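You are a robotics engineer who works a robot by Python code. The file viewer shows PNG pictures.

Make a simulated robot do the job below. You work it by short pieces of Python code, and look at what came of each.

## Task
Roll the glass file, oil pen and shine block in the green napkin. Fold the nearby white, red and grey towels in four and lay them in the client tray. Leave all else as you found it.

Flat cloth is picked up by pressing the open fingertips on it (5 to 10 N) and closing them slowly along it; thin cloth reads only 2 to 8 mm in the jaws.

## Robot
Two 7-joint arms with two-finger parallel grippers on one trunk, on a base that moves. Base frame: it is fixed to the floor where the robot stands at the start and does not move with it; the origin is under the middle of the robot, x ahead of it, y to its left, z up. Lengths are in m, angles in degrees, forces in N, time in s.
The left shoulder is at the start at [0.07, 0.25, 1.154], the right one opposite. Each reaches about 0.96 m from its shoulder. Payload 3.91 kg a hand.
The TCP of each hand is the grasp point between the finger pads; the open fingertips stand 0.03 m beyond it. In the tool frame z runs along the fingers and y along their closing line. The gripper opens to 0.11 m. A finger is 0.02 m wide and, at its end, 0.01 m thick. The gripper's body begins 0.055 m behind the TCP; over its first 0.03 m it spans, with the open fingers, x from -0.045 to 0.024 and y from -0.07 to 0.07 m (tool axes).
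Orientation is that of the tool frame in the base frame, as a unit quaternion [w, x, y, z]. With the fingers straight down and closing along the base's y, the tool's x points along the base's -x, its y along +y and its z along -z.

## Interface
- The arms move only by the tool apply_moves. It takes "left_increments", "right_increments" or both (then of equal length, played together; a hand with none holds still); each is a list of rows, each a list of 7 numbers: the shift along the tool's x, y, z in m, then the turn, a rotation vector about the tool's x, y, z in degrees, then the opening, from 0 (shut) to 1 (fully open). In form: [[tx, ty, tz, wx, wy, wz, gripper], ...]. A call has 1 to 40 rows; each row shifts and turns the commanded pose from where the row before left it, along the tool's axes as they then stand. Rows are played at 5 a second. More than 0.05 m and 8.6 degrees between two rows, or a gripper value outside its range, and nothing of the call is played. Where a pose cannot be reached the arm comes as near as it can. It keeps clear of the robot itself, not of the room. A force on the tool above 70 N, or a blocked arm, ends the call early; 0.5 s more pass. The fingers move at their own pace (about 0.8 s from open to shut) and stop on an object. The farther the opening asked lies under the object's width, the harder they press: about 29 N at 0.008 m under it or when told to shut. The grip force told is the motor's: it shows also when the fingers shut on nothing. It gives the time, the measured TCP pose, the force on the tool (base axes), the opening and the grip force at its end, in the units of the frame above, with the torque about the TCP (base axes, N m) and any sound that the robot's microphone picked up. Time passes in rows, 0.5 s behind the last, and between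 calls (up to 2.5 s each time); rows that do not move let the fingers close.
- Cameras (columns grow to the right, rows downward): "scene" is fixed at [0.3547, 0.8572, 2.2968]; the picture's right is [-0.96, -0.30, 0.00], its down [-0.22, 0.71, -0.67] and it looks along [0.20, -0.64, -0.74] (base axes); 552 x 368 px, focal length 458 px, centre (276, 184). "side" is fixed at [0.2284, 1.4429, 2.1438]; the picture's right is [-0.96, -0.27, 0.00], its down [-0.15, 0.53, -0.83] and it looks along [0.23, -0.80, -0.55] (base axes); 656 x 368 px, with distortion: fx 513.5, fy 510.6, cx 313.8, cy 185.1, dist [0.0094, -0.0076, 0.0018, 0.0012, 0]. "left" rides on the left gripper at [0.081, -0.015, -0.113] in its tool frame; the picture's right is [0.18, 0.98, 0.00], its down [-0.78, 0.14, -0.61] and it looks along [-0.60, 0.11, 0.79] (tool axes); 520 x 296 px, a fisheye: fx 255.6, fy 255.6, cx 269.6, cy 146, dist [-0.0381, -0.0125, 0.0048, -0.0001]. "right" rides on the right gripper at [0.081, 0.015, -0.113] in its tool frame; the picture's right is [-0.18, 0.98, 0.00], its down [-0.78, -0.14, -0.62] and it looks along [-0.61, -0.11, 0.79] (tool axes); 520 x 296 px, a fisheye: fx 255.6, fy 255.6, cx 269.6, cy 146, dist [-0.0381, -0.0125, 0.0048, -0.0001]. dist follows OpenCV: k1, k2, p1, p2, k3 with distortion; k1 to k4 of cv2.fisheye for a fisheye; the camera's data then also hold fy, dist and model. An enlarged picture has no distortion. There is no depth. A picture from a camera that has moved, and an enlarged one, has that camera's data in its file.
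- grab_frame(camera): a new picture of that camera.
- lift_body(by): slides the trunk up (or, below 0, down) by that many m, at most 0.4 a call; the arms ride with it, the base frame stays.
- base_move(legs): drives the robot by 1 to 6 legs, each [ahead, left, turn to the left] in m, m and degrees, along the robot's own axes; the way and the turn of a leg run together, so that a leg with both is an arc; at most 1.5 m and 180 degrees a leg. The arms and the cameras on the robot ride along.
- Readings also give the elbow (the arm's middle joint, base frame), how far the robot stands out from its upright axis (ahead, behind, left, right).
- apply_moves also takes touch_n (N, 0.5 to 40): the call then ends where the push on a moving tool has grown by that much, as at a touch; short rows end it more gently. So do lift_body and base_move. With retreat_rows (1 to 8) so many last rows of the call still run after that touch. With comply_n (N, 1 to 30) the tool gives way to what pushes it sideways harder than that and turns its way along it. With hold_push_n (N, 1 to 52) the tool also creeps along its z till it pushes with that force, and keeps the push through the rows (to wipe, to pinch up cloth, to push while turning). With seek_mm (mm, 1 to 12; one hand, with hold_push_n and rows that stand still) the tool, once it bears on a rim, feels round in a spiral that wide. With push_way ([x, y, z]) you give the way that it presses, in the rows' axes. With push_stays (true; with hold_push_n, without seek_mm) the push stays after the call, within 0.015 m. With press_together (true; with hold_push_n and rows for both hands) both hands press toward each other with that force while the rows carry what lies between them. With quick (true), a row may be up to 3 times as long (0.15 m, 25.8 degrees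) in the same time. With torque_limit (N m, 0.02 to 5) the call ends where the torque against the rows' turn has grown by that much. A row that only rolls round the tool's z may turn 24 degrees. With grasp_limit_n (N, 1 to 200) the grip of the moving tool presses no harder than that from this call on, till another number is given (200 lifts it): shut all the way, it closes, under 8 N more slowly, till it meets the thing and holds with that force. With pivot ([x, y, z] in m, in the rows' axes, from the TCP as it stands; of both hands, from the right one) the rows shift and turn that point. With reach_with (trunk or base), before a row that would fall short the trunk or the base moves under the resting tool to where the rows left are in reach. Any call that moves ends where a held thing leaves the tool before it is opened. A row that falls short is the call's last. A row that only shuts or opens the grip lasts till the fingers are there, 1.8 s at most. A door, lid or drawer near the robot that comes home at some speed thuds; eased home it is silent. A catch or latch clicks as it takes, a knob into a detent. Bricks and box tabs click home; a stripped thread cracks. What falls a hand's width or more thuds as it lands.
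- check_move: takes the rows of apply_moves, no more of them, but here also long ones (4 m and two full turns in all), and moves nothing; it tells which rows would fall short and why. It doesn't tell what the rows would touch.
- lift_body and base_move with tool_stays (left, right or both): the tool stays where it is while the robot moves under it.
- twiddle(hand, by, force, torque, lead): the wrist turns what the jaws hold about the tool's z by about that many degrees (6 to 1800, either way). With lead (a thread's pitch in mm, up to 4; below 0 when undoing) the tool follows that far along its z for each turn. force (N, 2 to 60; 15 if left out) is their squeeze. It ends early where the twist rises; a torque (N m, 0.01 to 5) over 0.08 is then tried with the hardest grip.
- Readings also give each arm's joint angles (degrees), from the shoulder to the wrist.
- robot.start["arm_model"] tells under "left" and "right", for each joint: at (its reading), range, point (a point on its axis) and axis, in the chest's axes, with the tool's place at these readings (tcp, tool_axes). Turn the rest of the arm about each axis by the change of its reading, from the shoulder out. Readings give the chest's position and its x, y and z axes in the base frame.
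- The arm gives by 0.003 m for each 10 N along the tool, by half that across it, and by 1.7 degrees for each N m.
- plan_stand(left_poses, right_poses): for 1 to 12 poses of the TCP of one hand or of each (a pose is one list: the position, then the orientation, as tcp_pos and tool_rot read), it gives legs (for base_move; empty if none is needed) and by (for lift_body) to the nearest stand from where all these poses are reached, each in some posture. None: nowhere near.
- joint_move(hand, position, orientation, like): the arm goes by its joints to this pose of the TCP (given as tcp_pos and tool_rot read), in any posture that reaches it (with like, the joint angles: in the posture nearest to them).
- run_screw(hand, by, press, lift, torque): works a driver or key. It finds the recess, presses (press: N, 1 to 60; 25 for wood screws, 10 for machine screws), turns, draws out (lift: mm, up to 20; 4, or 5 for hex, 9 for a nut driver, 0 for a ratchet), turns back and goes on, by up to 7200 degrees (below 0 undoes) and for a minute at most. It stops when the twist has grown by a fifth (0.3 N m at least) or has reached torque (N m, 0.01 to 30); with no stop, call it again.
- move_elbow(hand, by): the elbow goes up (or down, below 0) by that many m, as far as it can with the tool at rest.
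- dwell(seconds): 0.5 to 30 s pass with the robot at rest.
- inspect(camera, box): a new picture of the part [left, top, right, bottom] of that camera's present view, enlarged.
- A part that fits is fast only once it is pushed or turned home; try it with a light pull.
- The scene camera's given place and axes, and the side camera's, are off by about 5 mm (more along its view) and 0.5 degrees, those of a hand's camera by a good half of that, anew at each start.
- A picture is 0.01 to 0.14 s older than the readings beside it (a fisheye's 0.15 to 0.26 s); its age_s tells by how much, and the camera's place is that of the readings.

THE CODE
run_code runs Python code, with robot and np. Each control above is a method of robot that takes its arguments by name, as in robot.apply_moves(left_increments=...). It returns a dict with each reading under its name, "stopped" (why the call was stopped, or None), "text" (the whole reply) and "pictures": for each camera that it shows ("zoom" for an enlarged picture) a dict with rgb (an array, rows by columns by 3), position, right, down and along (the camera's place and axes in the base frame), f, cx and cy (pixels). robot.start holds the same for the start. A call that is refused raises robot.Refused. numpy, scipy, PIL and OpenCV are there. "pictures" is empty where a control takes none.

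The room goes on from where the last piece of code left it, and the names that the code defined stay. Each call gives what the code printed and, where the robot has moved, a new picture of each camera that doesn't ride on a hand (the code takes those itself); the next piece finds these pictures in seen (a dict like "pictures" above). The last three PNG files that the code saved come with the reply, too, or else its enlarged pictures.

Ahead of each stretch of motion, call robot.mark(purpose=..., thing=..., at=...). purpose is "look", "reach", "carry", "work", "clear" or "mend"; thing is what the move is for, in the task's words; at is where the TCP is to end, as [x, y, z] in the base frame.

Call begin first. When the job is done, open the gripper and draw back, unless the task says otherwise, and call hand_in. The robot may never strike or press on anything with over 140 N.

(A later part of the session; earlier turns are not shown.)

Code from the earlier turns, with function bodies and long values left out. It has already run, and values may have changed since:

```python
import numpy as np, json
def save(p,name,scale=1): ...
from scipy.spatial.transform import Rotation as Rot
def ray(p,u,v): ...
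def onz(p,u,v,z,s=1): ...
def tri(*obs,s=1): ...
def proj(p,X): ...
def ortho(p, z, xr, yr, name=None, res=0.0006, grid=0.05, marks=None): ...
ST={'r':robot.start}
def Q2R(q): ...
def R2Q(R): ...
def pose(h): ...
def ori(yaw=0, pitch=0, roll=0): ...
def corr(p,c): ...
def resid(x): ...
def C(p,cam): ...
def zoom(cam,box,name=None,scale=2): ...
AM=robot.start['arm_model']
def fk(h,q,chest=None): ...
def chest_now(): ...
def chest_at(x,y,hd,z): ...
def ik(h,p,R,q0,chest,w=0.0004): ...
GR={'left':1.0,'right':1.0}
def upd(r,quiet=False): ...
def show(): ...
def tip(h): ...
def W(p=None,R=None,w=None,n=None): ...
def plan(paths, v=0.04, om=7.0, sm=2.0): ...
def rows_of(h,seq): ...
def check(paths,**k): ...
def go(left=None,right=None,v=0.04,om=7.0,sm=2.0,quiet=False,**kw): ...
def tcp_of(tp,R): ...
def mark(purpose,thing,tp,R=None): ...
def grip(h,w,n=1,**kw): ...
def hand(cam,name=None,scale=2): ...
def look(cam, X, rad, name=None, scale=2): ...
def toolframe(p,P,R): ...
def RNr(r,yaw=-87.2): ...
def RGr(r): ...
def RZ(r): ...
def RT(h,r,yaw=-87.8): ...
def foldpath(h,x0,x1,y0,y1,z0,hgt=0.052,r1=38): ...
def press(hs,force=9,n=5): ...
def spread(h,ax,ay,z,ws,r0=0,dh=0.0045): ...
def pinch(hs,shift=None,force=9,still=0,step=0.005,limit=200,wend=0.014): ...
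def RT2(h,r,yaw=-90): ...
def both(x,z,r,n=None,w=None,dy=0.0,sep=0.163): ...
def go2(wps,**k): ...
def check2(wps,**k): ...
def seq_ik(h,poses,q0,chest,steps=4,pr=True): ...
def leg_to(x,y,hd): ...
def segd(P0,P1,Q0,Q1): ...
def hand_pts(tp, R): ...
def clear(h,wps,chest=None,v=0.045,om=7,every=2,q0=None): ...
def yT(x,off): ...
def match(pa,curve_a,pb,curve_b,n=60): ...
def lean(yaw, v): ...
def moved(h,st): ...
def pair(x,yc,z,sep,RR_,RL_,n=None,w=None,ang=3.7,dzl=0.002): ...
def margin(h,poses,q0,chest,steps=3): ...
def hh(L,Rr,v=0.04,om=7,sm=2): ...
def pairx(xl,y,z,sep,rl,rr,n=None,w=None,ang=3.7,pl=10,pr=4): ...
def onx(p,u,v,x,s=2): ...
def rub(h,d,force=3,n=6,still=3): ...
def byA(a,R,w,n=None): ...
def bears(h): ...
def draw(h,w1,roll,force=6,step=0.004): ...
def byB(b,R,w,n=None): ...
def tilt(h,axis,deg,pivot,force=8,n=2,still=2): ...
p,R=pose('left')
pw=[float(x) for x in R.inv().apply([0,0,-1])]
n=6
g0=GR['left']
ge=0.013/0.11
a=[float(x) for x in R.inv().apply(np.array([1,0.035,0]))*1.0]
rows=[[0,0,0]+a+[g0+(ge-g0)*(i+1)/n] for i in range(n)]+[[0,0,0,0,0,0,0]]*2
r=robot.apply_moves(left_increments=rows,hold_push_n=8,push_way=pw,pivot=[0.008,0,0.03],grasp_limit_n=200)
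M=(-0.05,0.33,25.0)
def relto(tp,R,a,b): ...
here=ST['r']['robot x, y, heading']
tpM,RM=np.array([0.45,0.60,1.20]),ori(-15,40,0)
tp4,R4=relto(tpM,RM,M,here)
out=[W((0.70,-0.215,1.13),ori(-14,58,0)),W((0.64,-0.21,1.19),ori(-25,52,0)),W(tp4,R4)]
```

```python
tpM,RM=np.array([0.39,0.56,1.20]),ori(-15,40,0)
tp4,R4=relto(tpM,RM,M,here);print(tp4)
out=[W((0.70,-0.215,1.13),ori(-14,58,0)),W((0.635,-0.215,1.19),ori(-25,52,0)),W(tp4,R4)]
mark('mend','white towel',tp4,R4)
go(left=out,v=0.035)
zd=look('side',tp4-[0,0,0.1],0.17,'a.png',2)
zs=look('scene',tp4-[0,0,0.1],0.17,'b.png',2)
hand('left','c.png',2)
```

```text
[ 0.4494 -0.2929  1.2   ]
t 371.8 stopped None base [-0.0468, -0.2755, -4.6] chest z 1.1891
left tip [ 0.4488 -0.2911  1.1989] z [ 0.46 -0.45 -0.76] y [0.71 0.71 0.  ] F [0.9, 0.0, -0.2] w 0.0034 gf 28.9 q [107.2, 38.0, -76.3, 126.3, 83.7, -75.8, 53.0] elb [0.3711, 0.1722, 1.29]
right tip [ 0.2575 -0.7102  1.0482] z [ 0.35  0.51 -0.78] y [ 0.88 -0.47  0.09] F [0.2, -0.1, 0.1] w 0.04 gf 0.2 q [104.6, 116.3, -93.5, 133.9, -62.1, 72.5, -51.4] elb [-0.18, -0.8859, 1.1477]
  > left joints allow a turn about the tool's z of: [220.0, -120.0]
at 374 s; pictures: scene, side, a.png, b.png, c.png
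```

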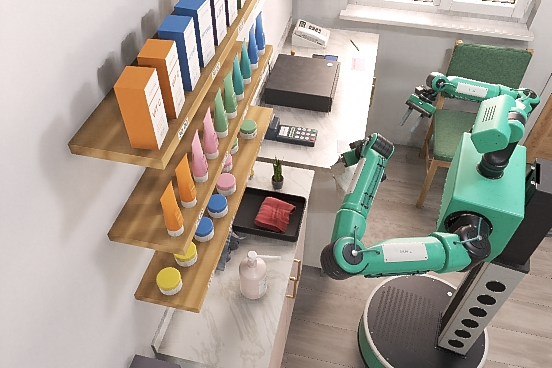

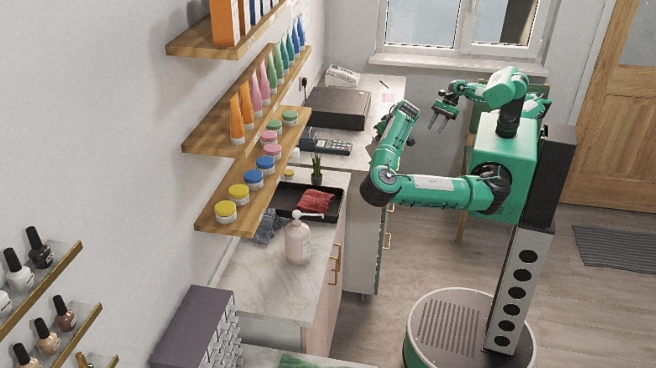

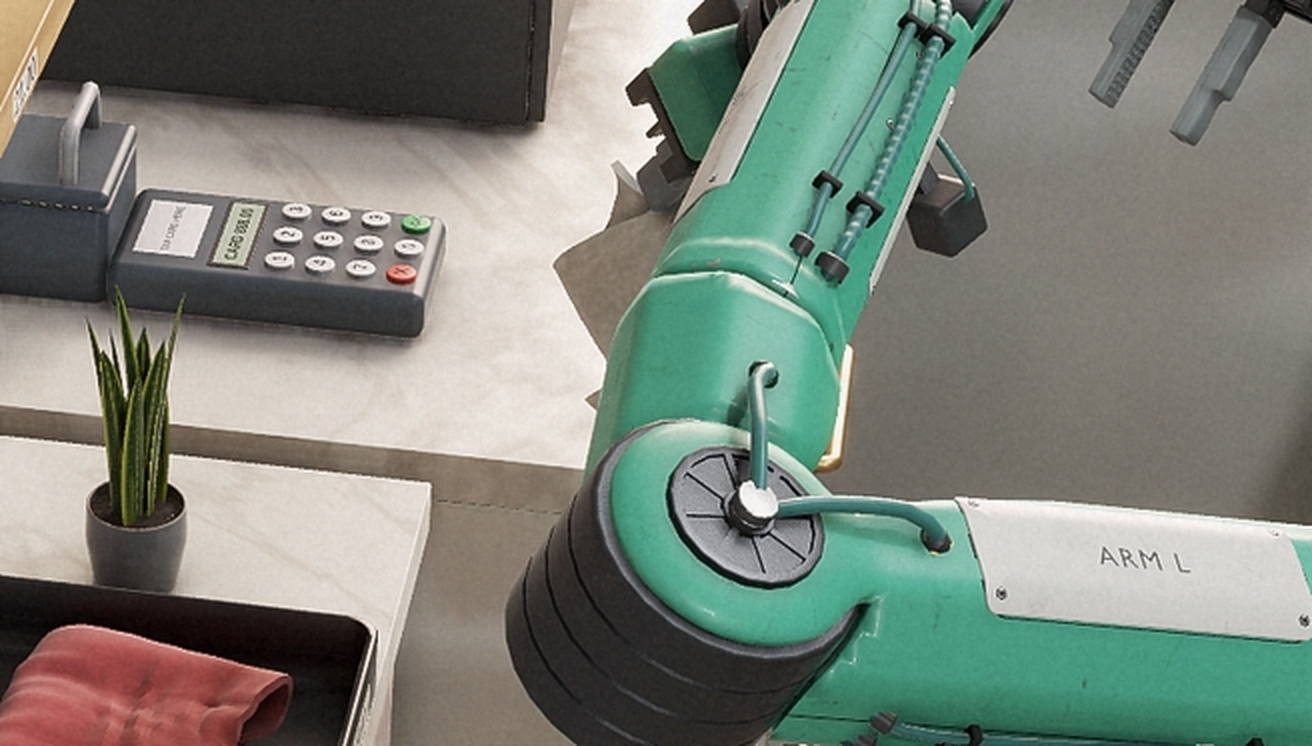

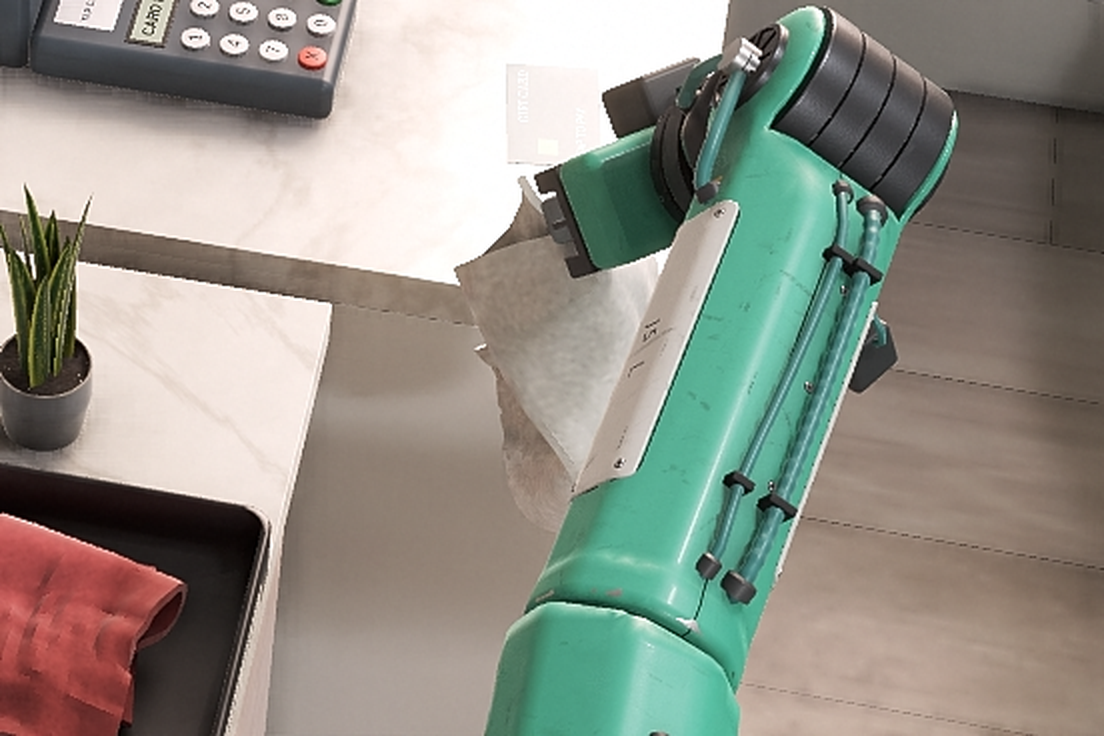

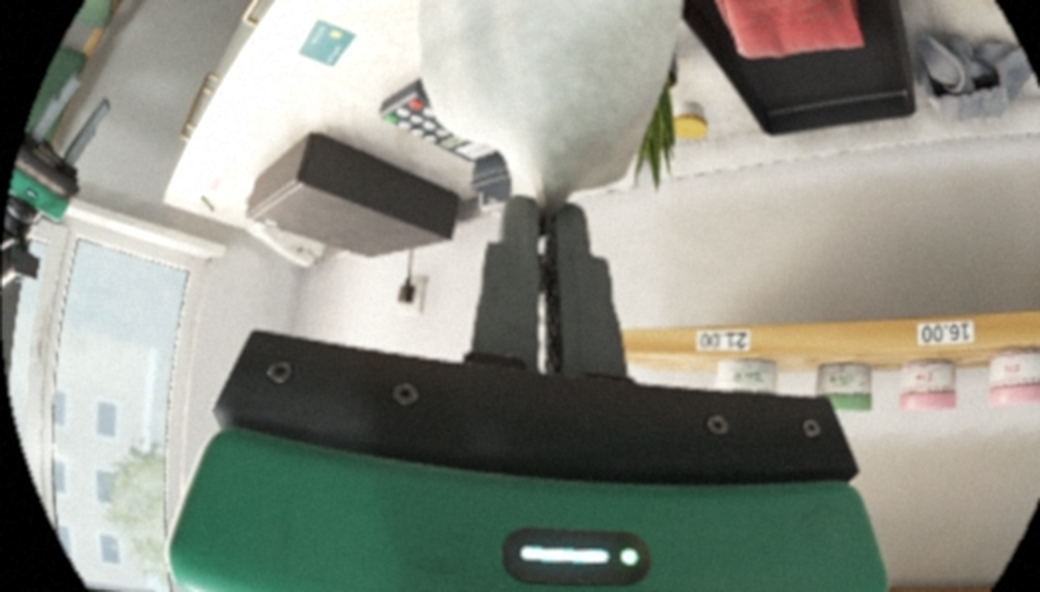

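```python
robot.mark(purpose='mend',thing='white towel',at=tcp_of(tpM,RM))
r=robot.base_move(legs=[leg_to(*M)]);upd(r)
c=tip('left')-[0,0,0.1]
zd=look('side',c,0.14,'a.png',2)
zs=look('scene',c,0.14,'b.png',2)
zr=look('right',c,0.2,'c.png',2)
```

```text
t 378.1 stopped None base [-0.0478, 0.3241, 24.5] chest z 1.1891
left tip [0.3924 0.5559 1.1987] z [ 0.62 -0.17 -0.76] y [0.27 0.96 0.  ] F [0.7, -0.3, -0.6] w 0.0032 gf 28.3 q [107.1, 38.0, -76.3, 126.3, 83.7, -75.8, 53.2] elb [0.098, 0.921, 1.29]
right tip [0.4291 0.0963 1.0482] z [ 0.06  0.62 -0.78] y [1.   0.01 0.09] F [-0.1, -0.1, 0.1] w 0.04 gf 0.1 q [104.6, 116.3, -93.5, 133.9, -62.1, 72.5, -51.4] elb [0.1329, -0.2711, 1.148]
Traceback (most recent call last):
  File "code170", line 6, in <module>
    zs=look('scene',c,0.14,'b.png',2)
  File "code13", line 77, in look
    return zoom(cam,box,name,scale)
  File "code11", line 4, in zoom
    z=robot.inspect(camera=cam,box=box)['pictures']['zoom']
      ~~~~~~~~~~~~~^^^^^^^^^^^^^^^^^^^^
Refused: 382 is not a number from 0 to 368
at 380 s; pictures: scene, side, a.png
```

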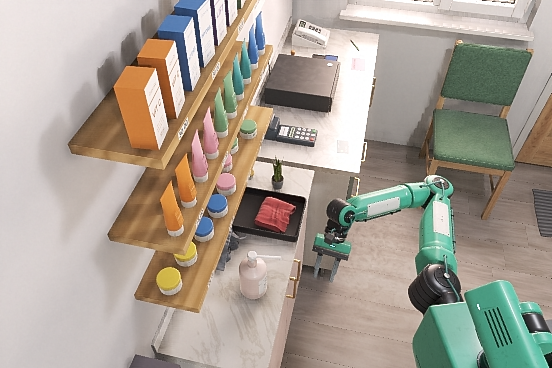

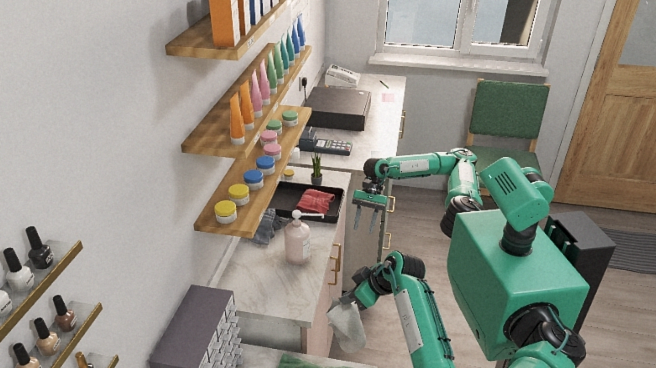

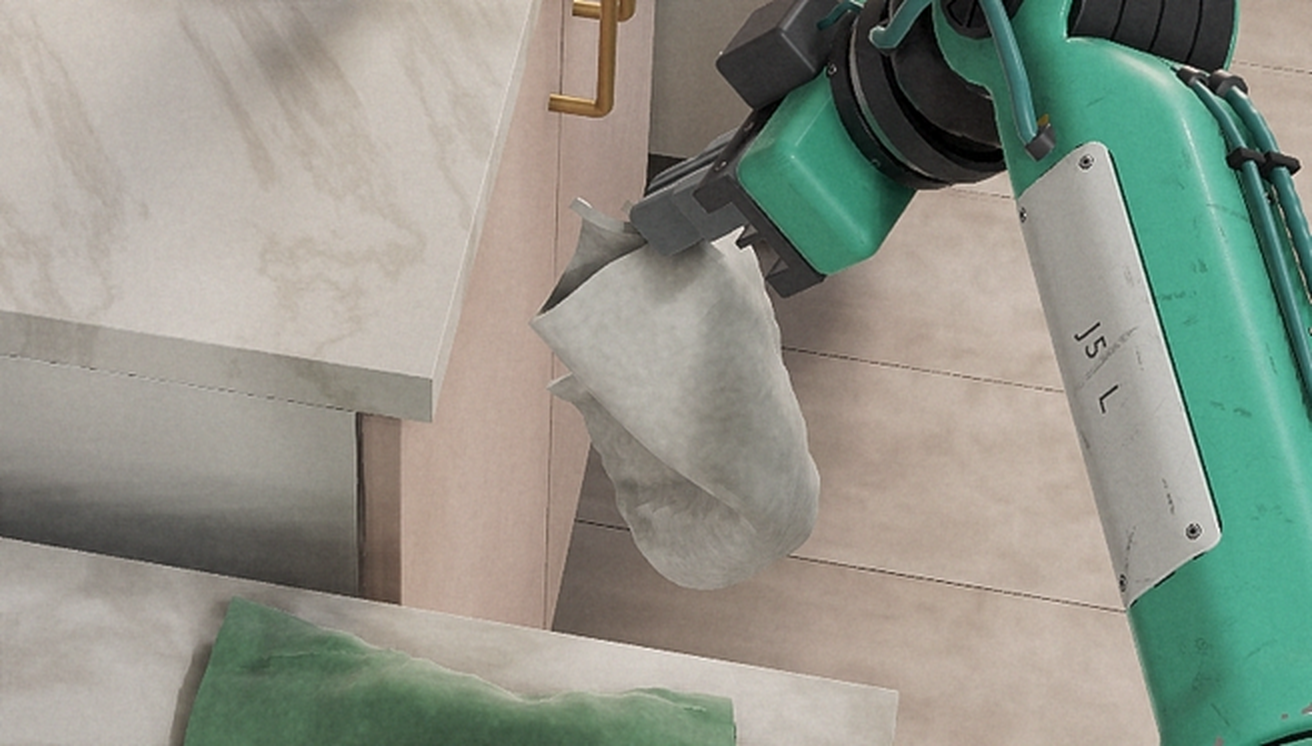

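```python
pr=hand('right','a.png',2)
try: zr=look('right',c,0.16,'b.png',2)
except Exception as e: print(e)
zl=zoom('left',[150,0,400,150],'c.png',2)
```

```text
-24952 is not a number from 0 to 520
at 383 s; pictures: a.png, c.png
```

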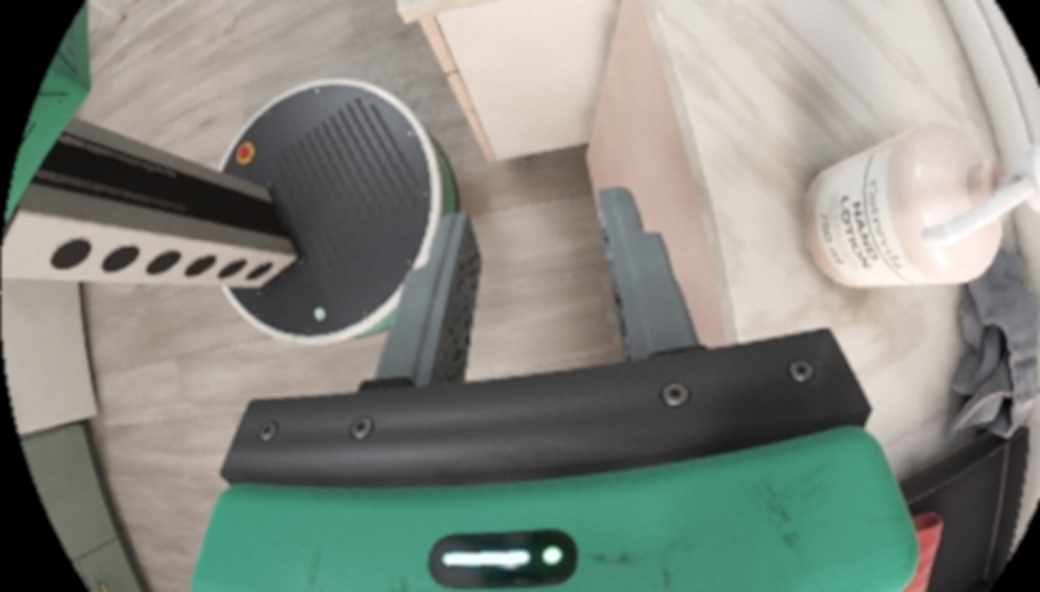

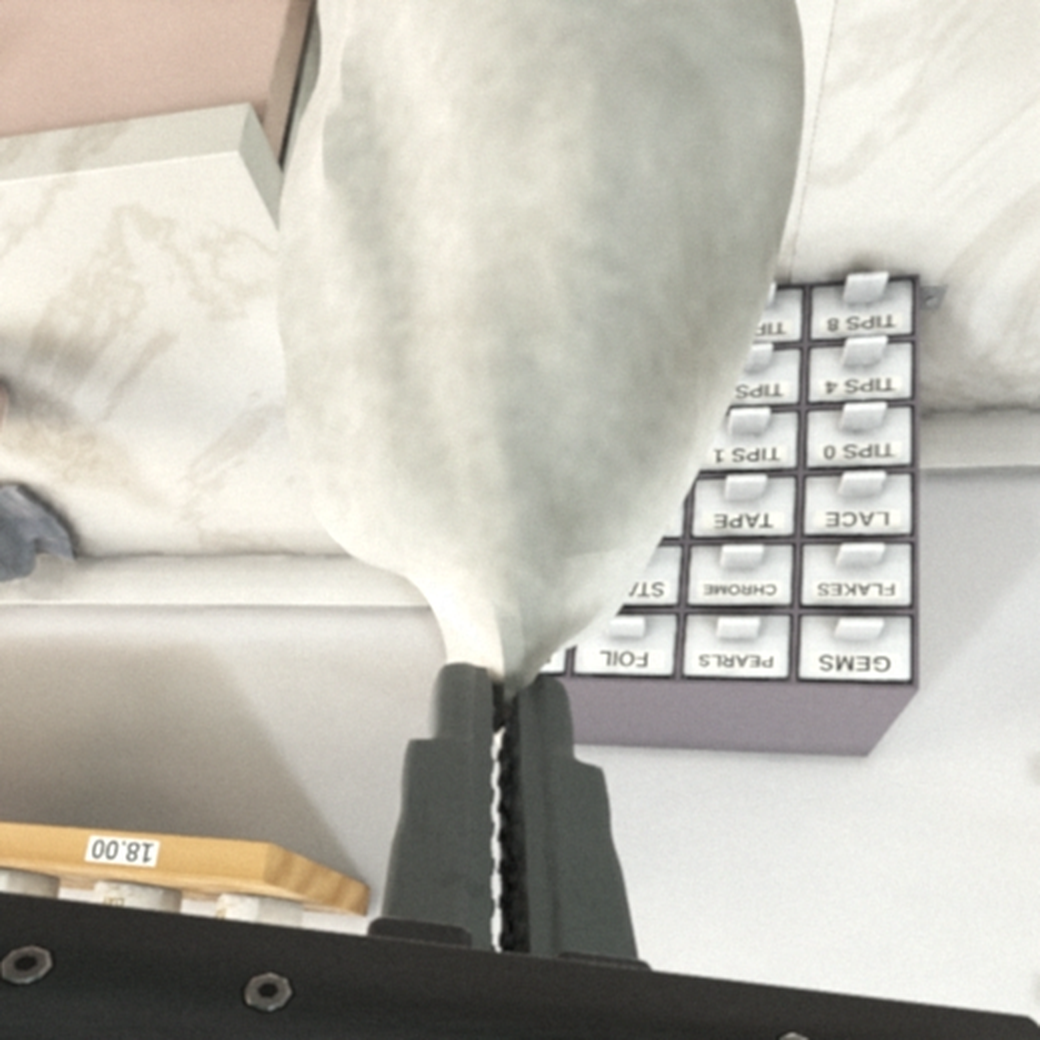

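```python
L=[W((0.46,0.42,1.20),ori(-45,38,0))]
Rr=[W((0.44,0.235,1.07),ori(-90,-82,0),0.04)]
check({'left':L,'right':Rr});clear('right',Rr);clear('left',L);print(hh(L,Rr))
```

```text
9 rows: every row is in reach
end q [ 123.  109. -132.  132.  -27.   39.  -82.] joint margin 10.0
   nozzle (np.float64(0.06), 'hand', 6, array([ 0.18 , -0.265,  1.12 ]))
   lotion (np.float64(0.126), 'hand', 8, array([ 0.195, -0.261,  1.113]))
   shelf (np.float64(0.229), 'hand', 8, array([ 0.195, -0.261,  1.113]))
   plant (np.float64(0.401), 'fore', 4, array([ 0.158, -0.269,  1.132]))
   roll (np.float64(0.351), 'hand', 8, array([ 0.195, -0.261,  1.113]))
   counter (np.float64(0.165), 'hand', 8, array([ 0.195, -0.261,  1.113]))
   chest (np.float64(0.35), 'hand', 8, array([ 0.195, -0.261,  1.113]))
   rim (np.float64(0.215), 'fore', 8, array([ 0.195, -0.261,  1.113]))
end q [102.  19. -75. 107.  92. -69.  23.] joint margin 19.0
   nozzle (np.float64(0.359), 'hand', 6, array([0.208, 0.837, 1.274]))
   lotion (np.float64(0.379), 'hand', 6, array([0.208, 0.837, 1.274]))
   shelf (np.float64(0.231), 'hand', 6, array([0.208, 0.837, 1.274]))
   plant (np.float64(0.823), 'hand', 6, array([0.208, 0.837, 1.274]))
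   roll (np.float64(0.387), 'hand', 2, array([0.143, 0.893, 1.286]))
   counter (np.float64(0.322), 'hand', 6, array([0.208, 0.837, 1.274]))
   chest (np.float64(0.306), 'hand', 6, array([0.208, 0.837, 1.274]))
   rim (np.float64(0.617), 'hand', 6, array([0.208, 0.837, 1.274]))
hand-hand clearance (np.float64(0.21), 8)
None
at 383 s; pictures: scene, side
```

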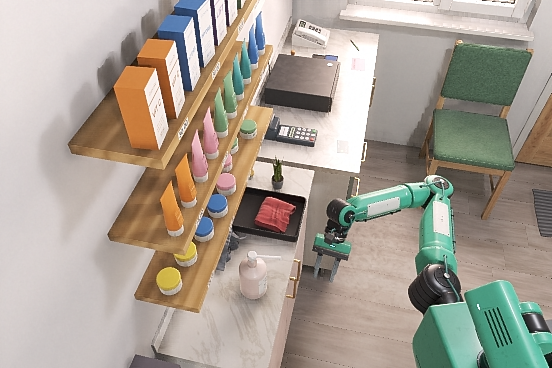

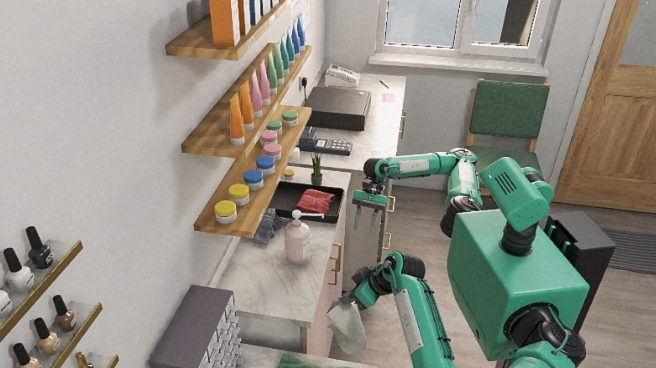

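```python
mark('mend','white towel',(0.44,0.235,1.07),ori(-90,-82,0))
go(left=L,right=Rr,v=0.03)
c=tip('left')-[0,0,0.1]
def views(c,rad=0.13,cams=('side','scene','right')):
    out={}
    for cam,nm in zip(cams,('a.png','b.png','c.png')):
        try: out[cam]=look(cam,c,rad,nm,2)
        except Exception as e:
            print(cam,e)
            if cam in('left','right'): out[cam]=hand(cam,nm,2)
    return out
V=views(c)
```

```text
t 385.5 stopped None base [-0.0478, 0.3241, 24.5] chest z 1.1883
left tip [0.4599 0.42   1.1999] z [ 0.44 -0.44 -0.79] y [ 0.7   0.71 -0.  ] F [0.9, 0.1, -0.4] w 0.0029 gf 29.1 q [102.5, 18.9, -74.8, 107.2, 92.7, -69.1, 23.6] elb [0.2062, 0.8391, 1.2769]
right tip [0.4393 0.2354 1.0704] z [ 0.    0.99 -0.14] y [ 1. -0.  0.] F [0.0, 0.1, -0.2] w 0.04 gf 0.1 q [119.6, 109.3, -129.6, 133.0, -25.2, 38.4, -83.1] elb [0.192, -0.2608, 1.1188]
  > left joints allow a turn about the tool's z of: [190.0, -150.0]
  > right joints allow a turn about the tool's z of: [340.0, -110.0]
at 388 s; pictures: scene, side, a.png, b.png, c.png
```

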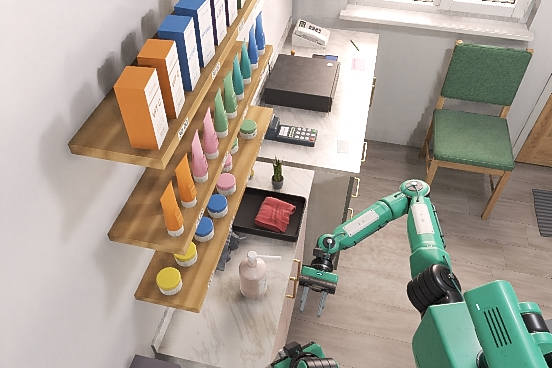

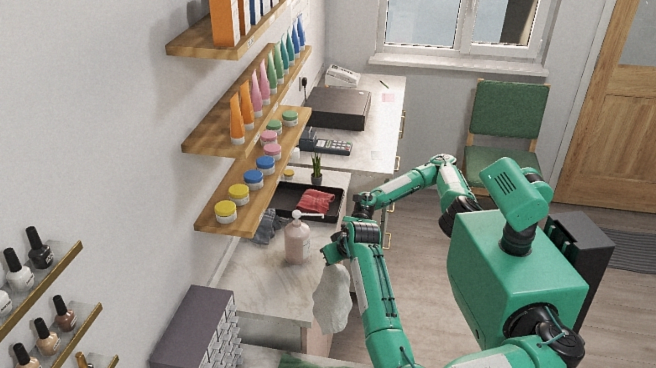

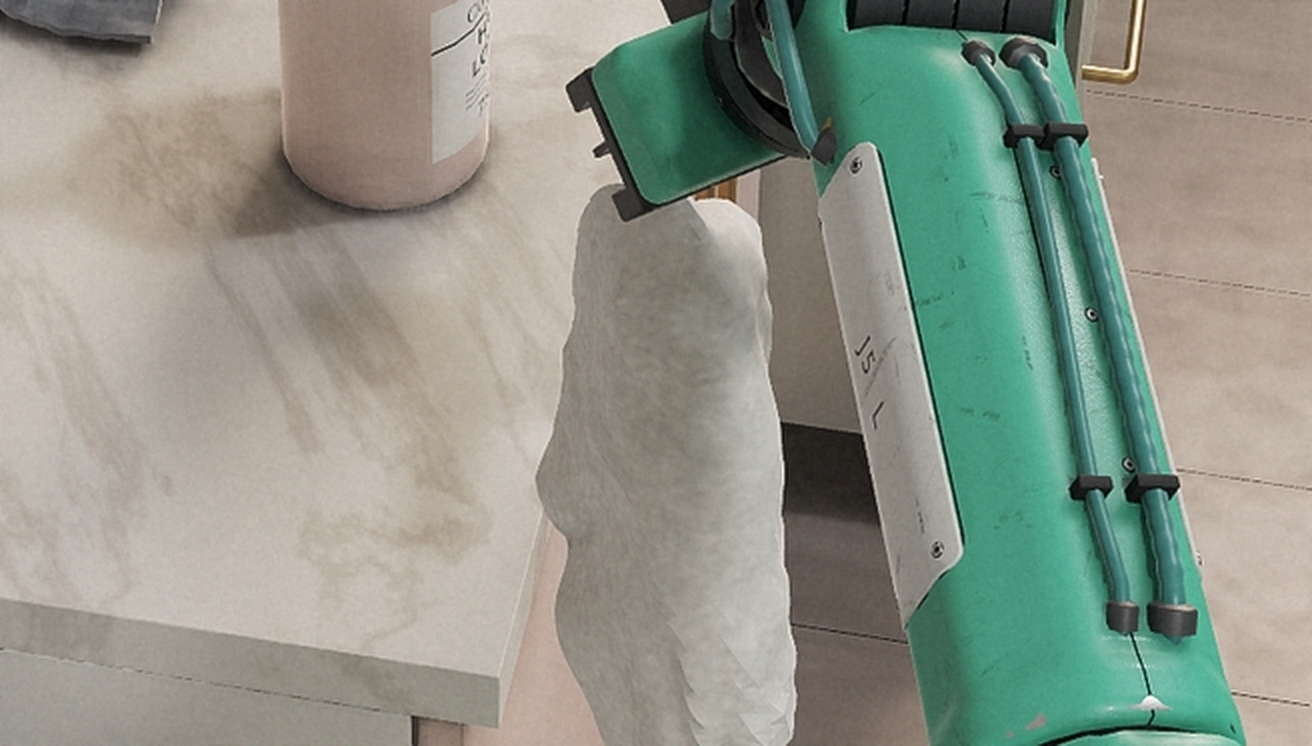

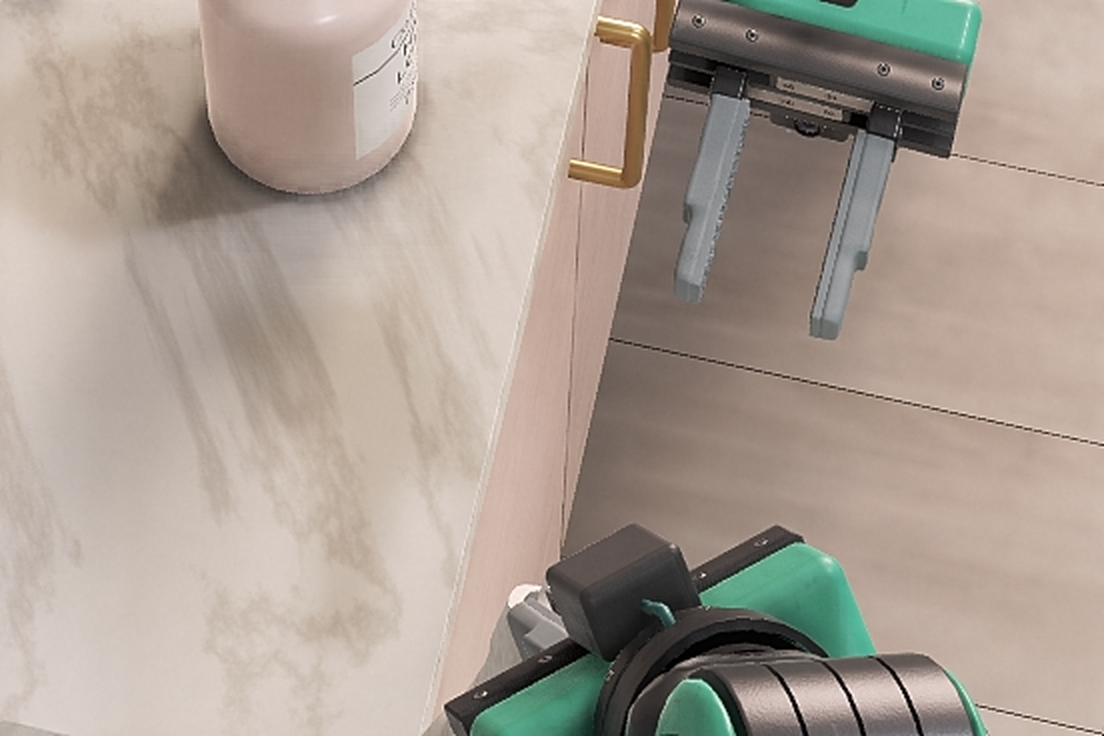

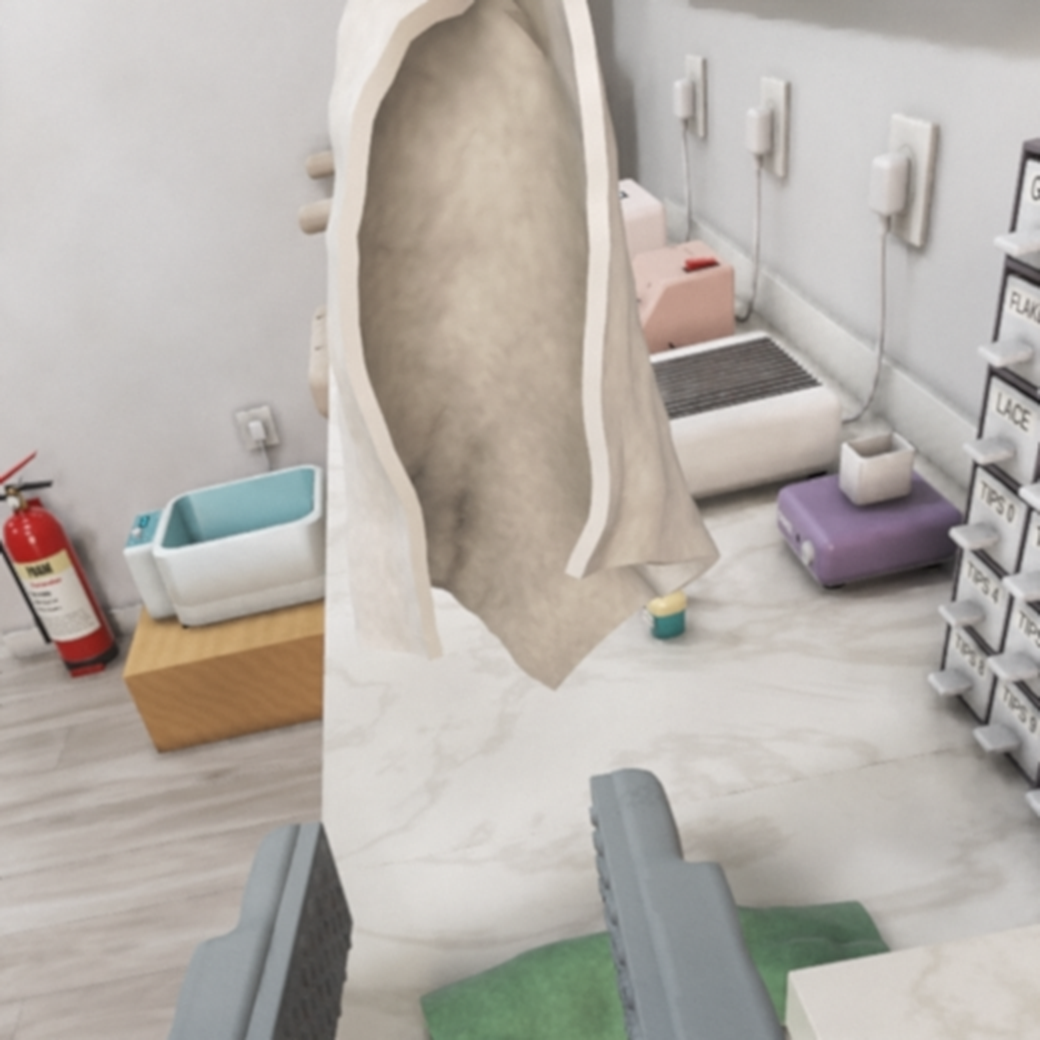

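```python
pr=hand('right','a.png',2)
zl=zoom('left',[190,20,360,150],'b.png',2)
zd=look('side',tip('left')-[0,0,0.15],0.13,'c.png',2)
```

```text
at 392 s; pictures: a.png, b.png, c.png
```

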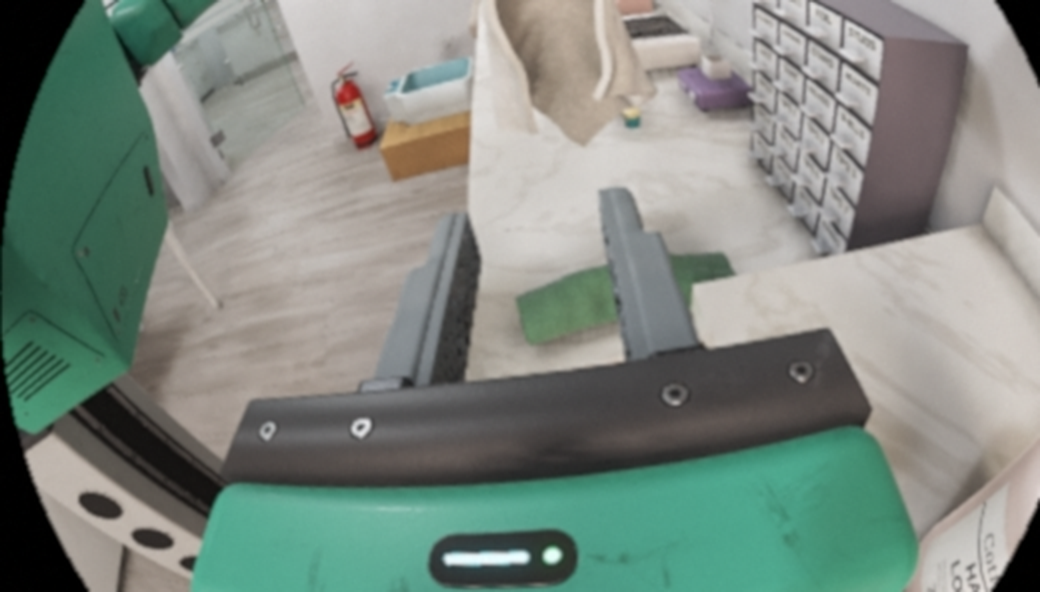

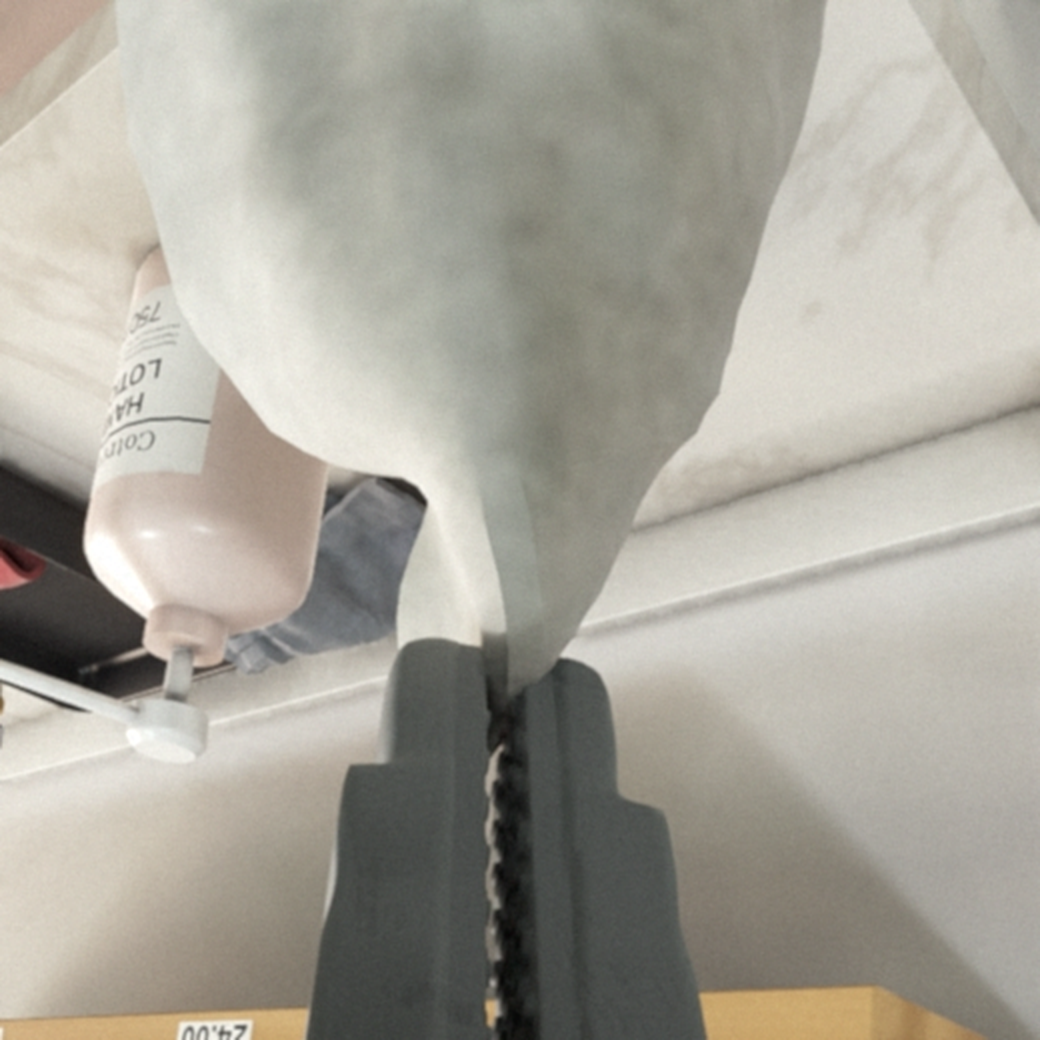

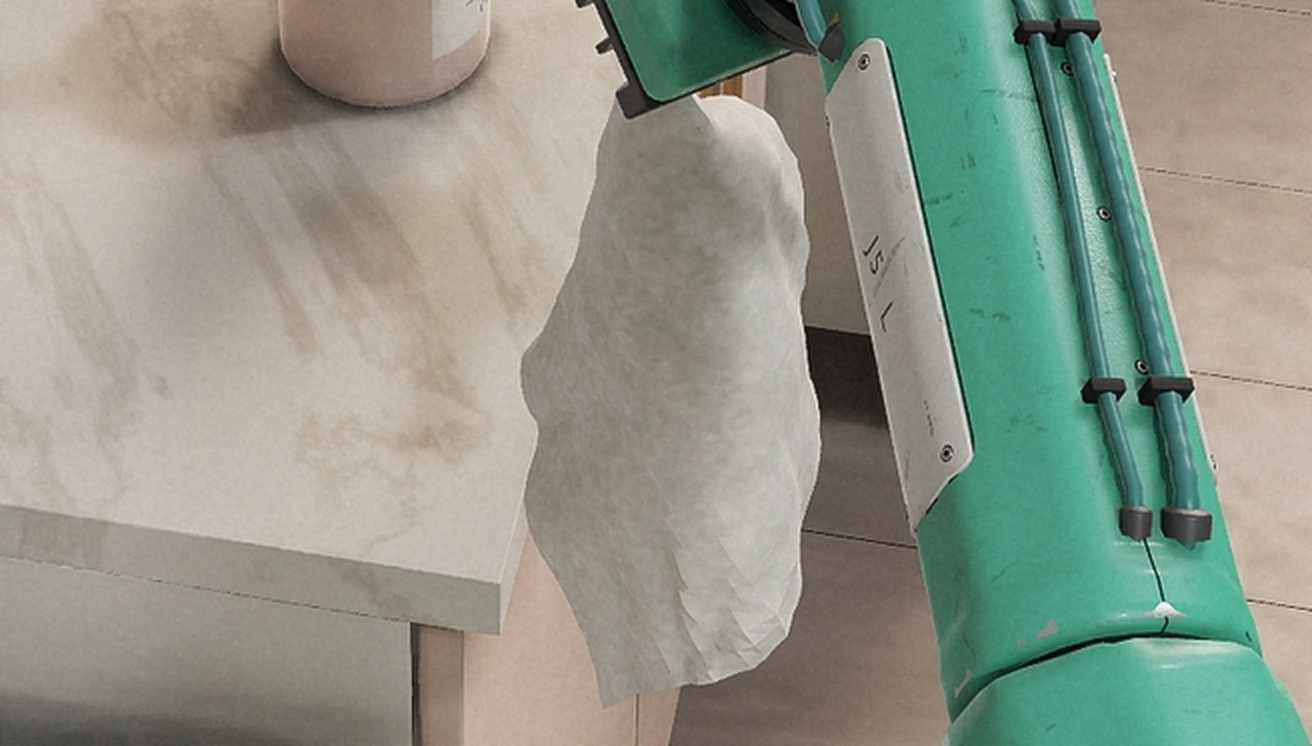

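```python
z1=V['right'];top=tip('left')
def bydist(p,u,v,top,L):
    o,d=ray(p,(u+0.5)/2-0.5,(v+0.5)/2-0.5);b=(o-top)@d;cc=(o-top)@(o-top)-L*L;D=b*b-cc
    return [o+d*(-b+s*np.sqrt(max(D,0))) for s in(-1,1)],D
for nm,uv,L_ in(('QL',(435,655),0.185),('QR',(575,575),0.17),('S',(555,688),0.262)): print(nm,bydist(z1,*uv,top,L_))
print(tri((z1,555,688),(zd,603,705),s=2))
print(tri((z1,718,555),(zd,523,365),s=2))
for y in (0.36,0.38,0.40,0.42,0.44):
    o,d=ray(z1,435/2,655/2);X=o+d*(y-o[1])/d[1];print(X,np.linalg.norm(X-top),proj(zd,X)*2)
```

```text
QL ([array([0.4343, 0.2855, 1.0755]), array([0.4237, 0.39  , 1.021 ])], np.float64(0.003504571046842042))
QR ([array([0.4626, 0.3008, 1.0788]), array([0.4679, 0.4039, 1.0308])], np.float64(0.0032405250537796276))
S ([array([0.4537, 0.1666, 1.1338]), array([0.4592, 0.4871, 0.9466])], np.float64(0.034460726485332896))
(array([0.4611, 0.4807, 0.9507]), [0.0021, 0.0021])
(array([0.5117, 0.4062, 1.0283]), [0.0017, 0.0017])
[0.4268 0.36   1.0365] 0.17721270074784926 [[790.1513 306.4236]]
[0.4248 0.38   1.026 ] 0.18184508963135948 [[782.2447 368.0244]]
[0.4228 0.4    1.0155] 0.18909732446848632 [[774.2265 430.4954]]
[0.4207 0.42   1.0051] 0.19868272647780733 [[766.0942 493.8551]]
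[0.4187 0.44   0.9946] 0.21028247587847873 [[757.8454 558.1226]]
at 392 s; pictures: none, as the robot has not moved
```

```python
Rq=ori(-88,-86,0)
wp=[W((0.423,0.305,1.005),Rq,0.036)]
clear('right',wp);check({'right':wp},v=0.025)
mark('mend','white towel',(0.422,0.41,1.025),Rq)
go(right=wp,v=0.025)
z2=look('right',[0.43,0.40,1.03],0.09,'a.png',2)
z3=look('right',[0.425,0.39,1.02],0.04,'b.png',2)
```

```text
end q [ 114.   88. -147.  131.   22.   28. -140.] joint margin 0.0
   nozzle (np.float64(0.065), 'hand', 0, array([ 0.203, -0.262,  1.12 ]))
   lotion (np.float64(0.126), 'hand', 0, array([ 0.203, -0.262,  1.12 ]))
   shelf (np.float64(0.231), 'hand', 0, array([ 0.203, -0.262,  1.12 ]))
   plant (np.float64(0.372), 'upper', 4, array([ 0.313, -0.227,  1.181]))
   roll (np.float64(0.256), 'hand', 4, array([ 0.313, -0.227,  1.181]))
   counter (np.float64(0.106), 'hand', 4, array([ 0.313, -0.227,  1.181]))
   chest (np.float64(0.318), 'hand', 4, array([ 0.313, -0.227,  1.181]))
   rim (np.float64(0.204), 'fore', 4, array([ 0.313, -0.227,  1.181]))
6 rows: every row is in reach
t 393.4 stopped None base [-0.0478, 0.3241, 24.5] chest z 1.1888
left tip [0.4597 0.4197 1.2   ] z [ 0.44 -0.44 -0.79] y [ 0.7   0.71 -0.  ] F [0.8, 0.0, -0.6] w 0.0029 gf 28.3 q [102.5, 18.9, -74.8, 107.3, 92.6, -69.1, 23.7] elb [0.206, 0.8391, 1.278]
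right tip [0.4225 0.3053 1.0043] z [-0.03  1.   -0.07] y [ 1.    0.03 -0.  ] F [0.0, 0.1, 0.1] w 0.0371 gf 0.1 q [114.6, 88.9, -147.7, 131.9, 20.8, 27.5, -139.0] elb [0.3079, -0.2259, 1.1818]
  > right joints allow a turn about the tool's z of: [310.0, -30.0]
at 394 s; pictures: scene, side, a.png, b.png
```

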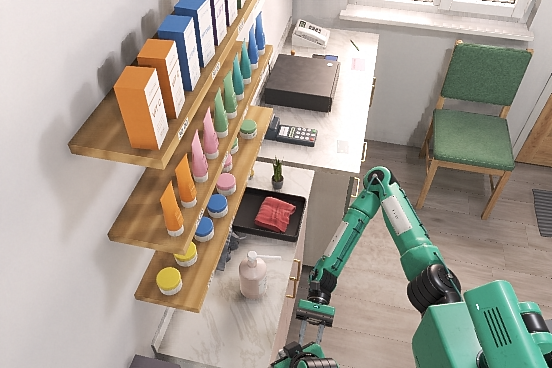

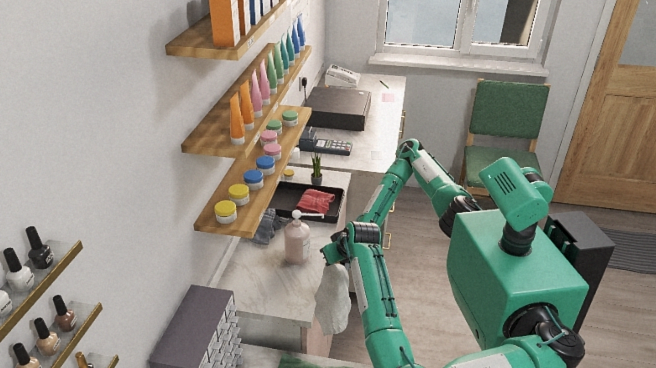

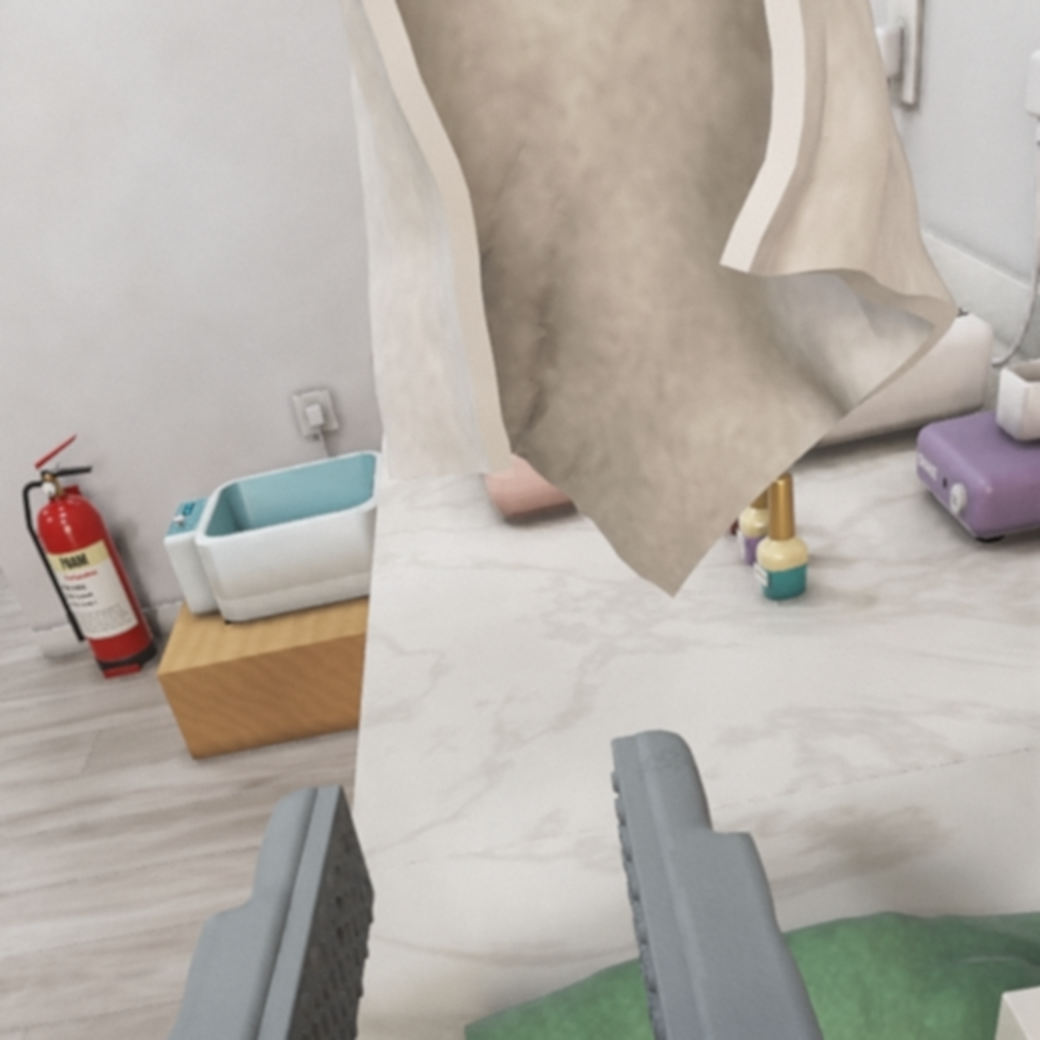

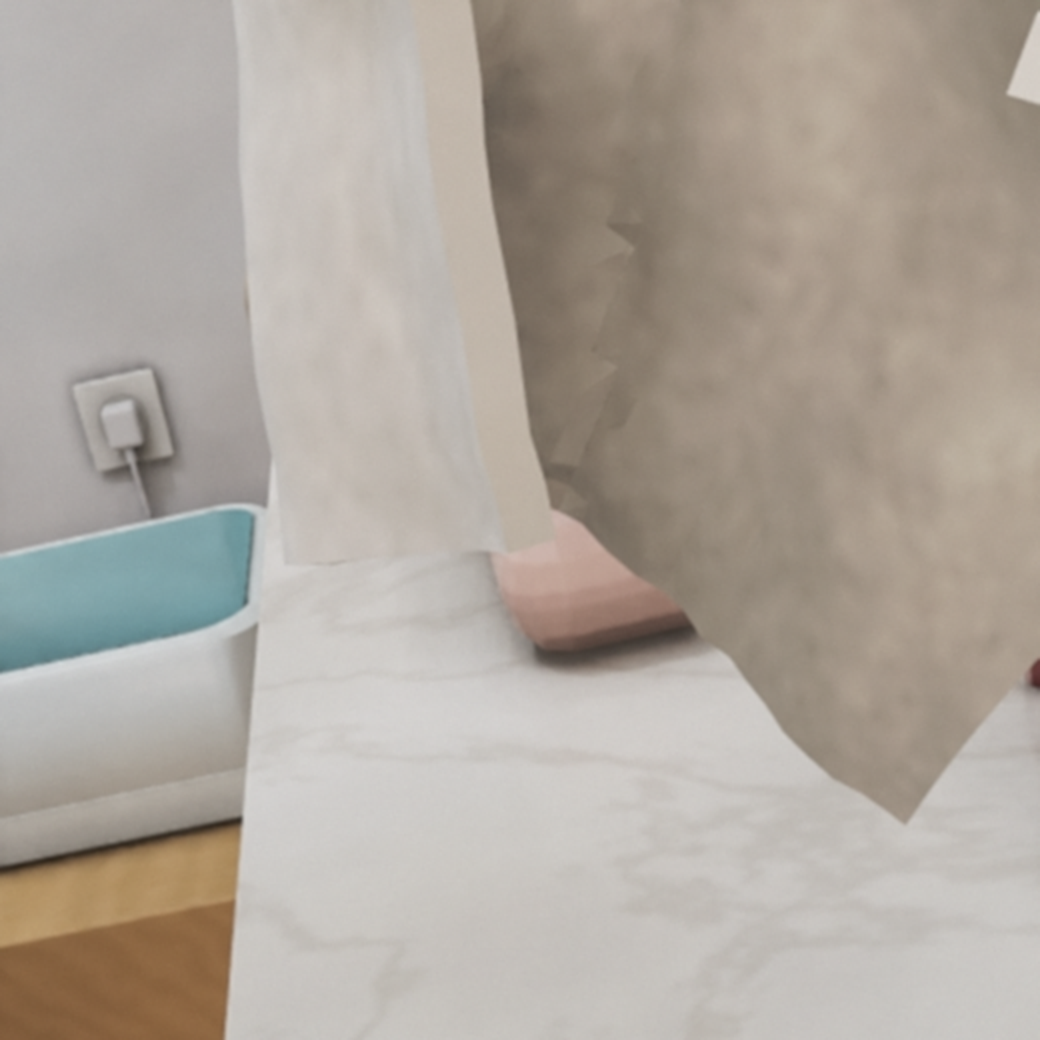

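```python
print(tri((z1,435,657),(z3,527,547),s=2))
print(tri((z1,358,640),(z3,286,565),s=2))
print(tri((z1,410,500),(z2,455,185),s=2))
print(tri((z1,575,574),(z2,735,267),s=2))
print(tri((z1,555,688),(z3,905,823),s=2))
print(AM['right']['range'])
```

```text
(array([0.4253, 0.3818, 1.0245]), [0.0009, 0.0009])
(array([0.3975, 0.4258, 1.0123]), [0.0013, 0.0013])
(array([0.4265, 0.3848, 1.0677]), [0.0001, 0.0001])
(array([0.4652, 0.3506, 1.0558]), [0.0, 0.0])
(array([0.4607, 0.4821, 0.9486]), [0.0017, 0.0017])
[[-66.0, 170.0], [-23.0, 147.0], [-147.0, 147.0], [2.0, 144.0], [-164.0, 164.0], [-115.0, 115.0], [-172.0, 172.0]]
at 394 s; pictures: none, as the robot has not moved
```

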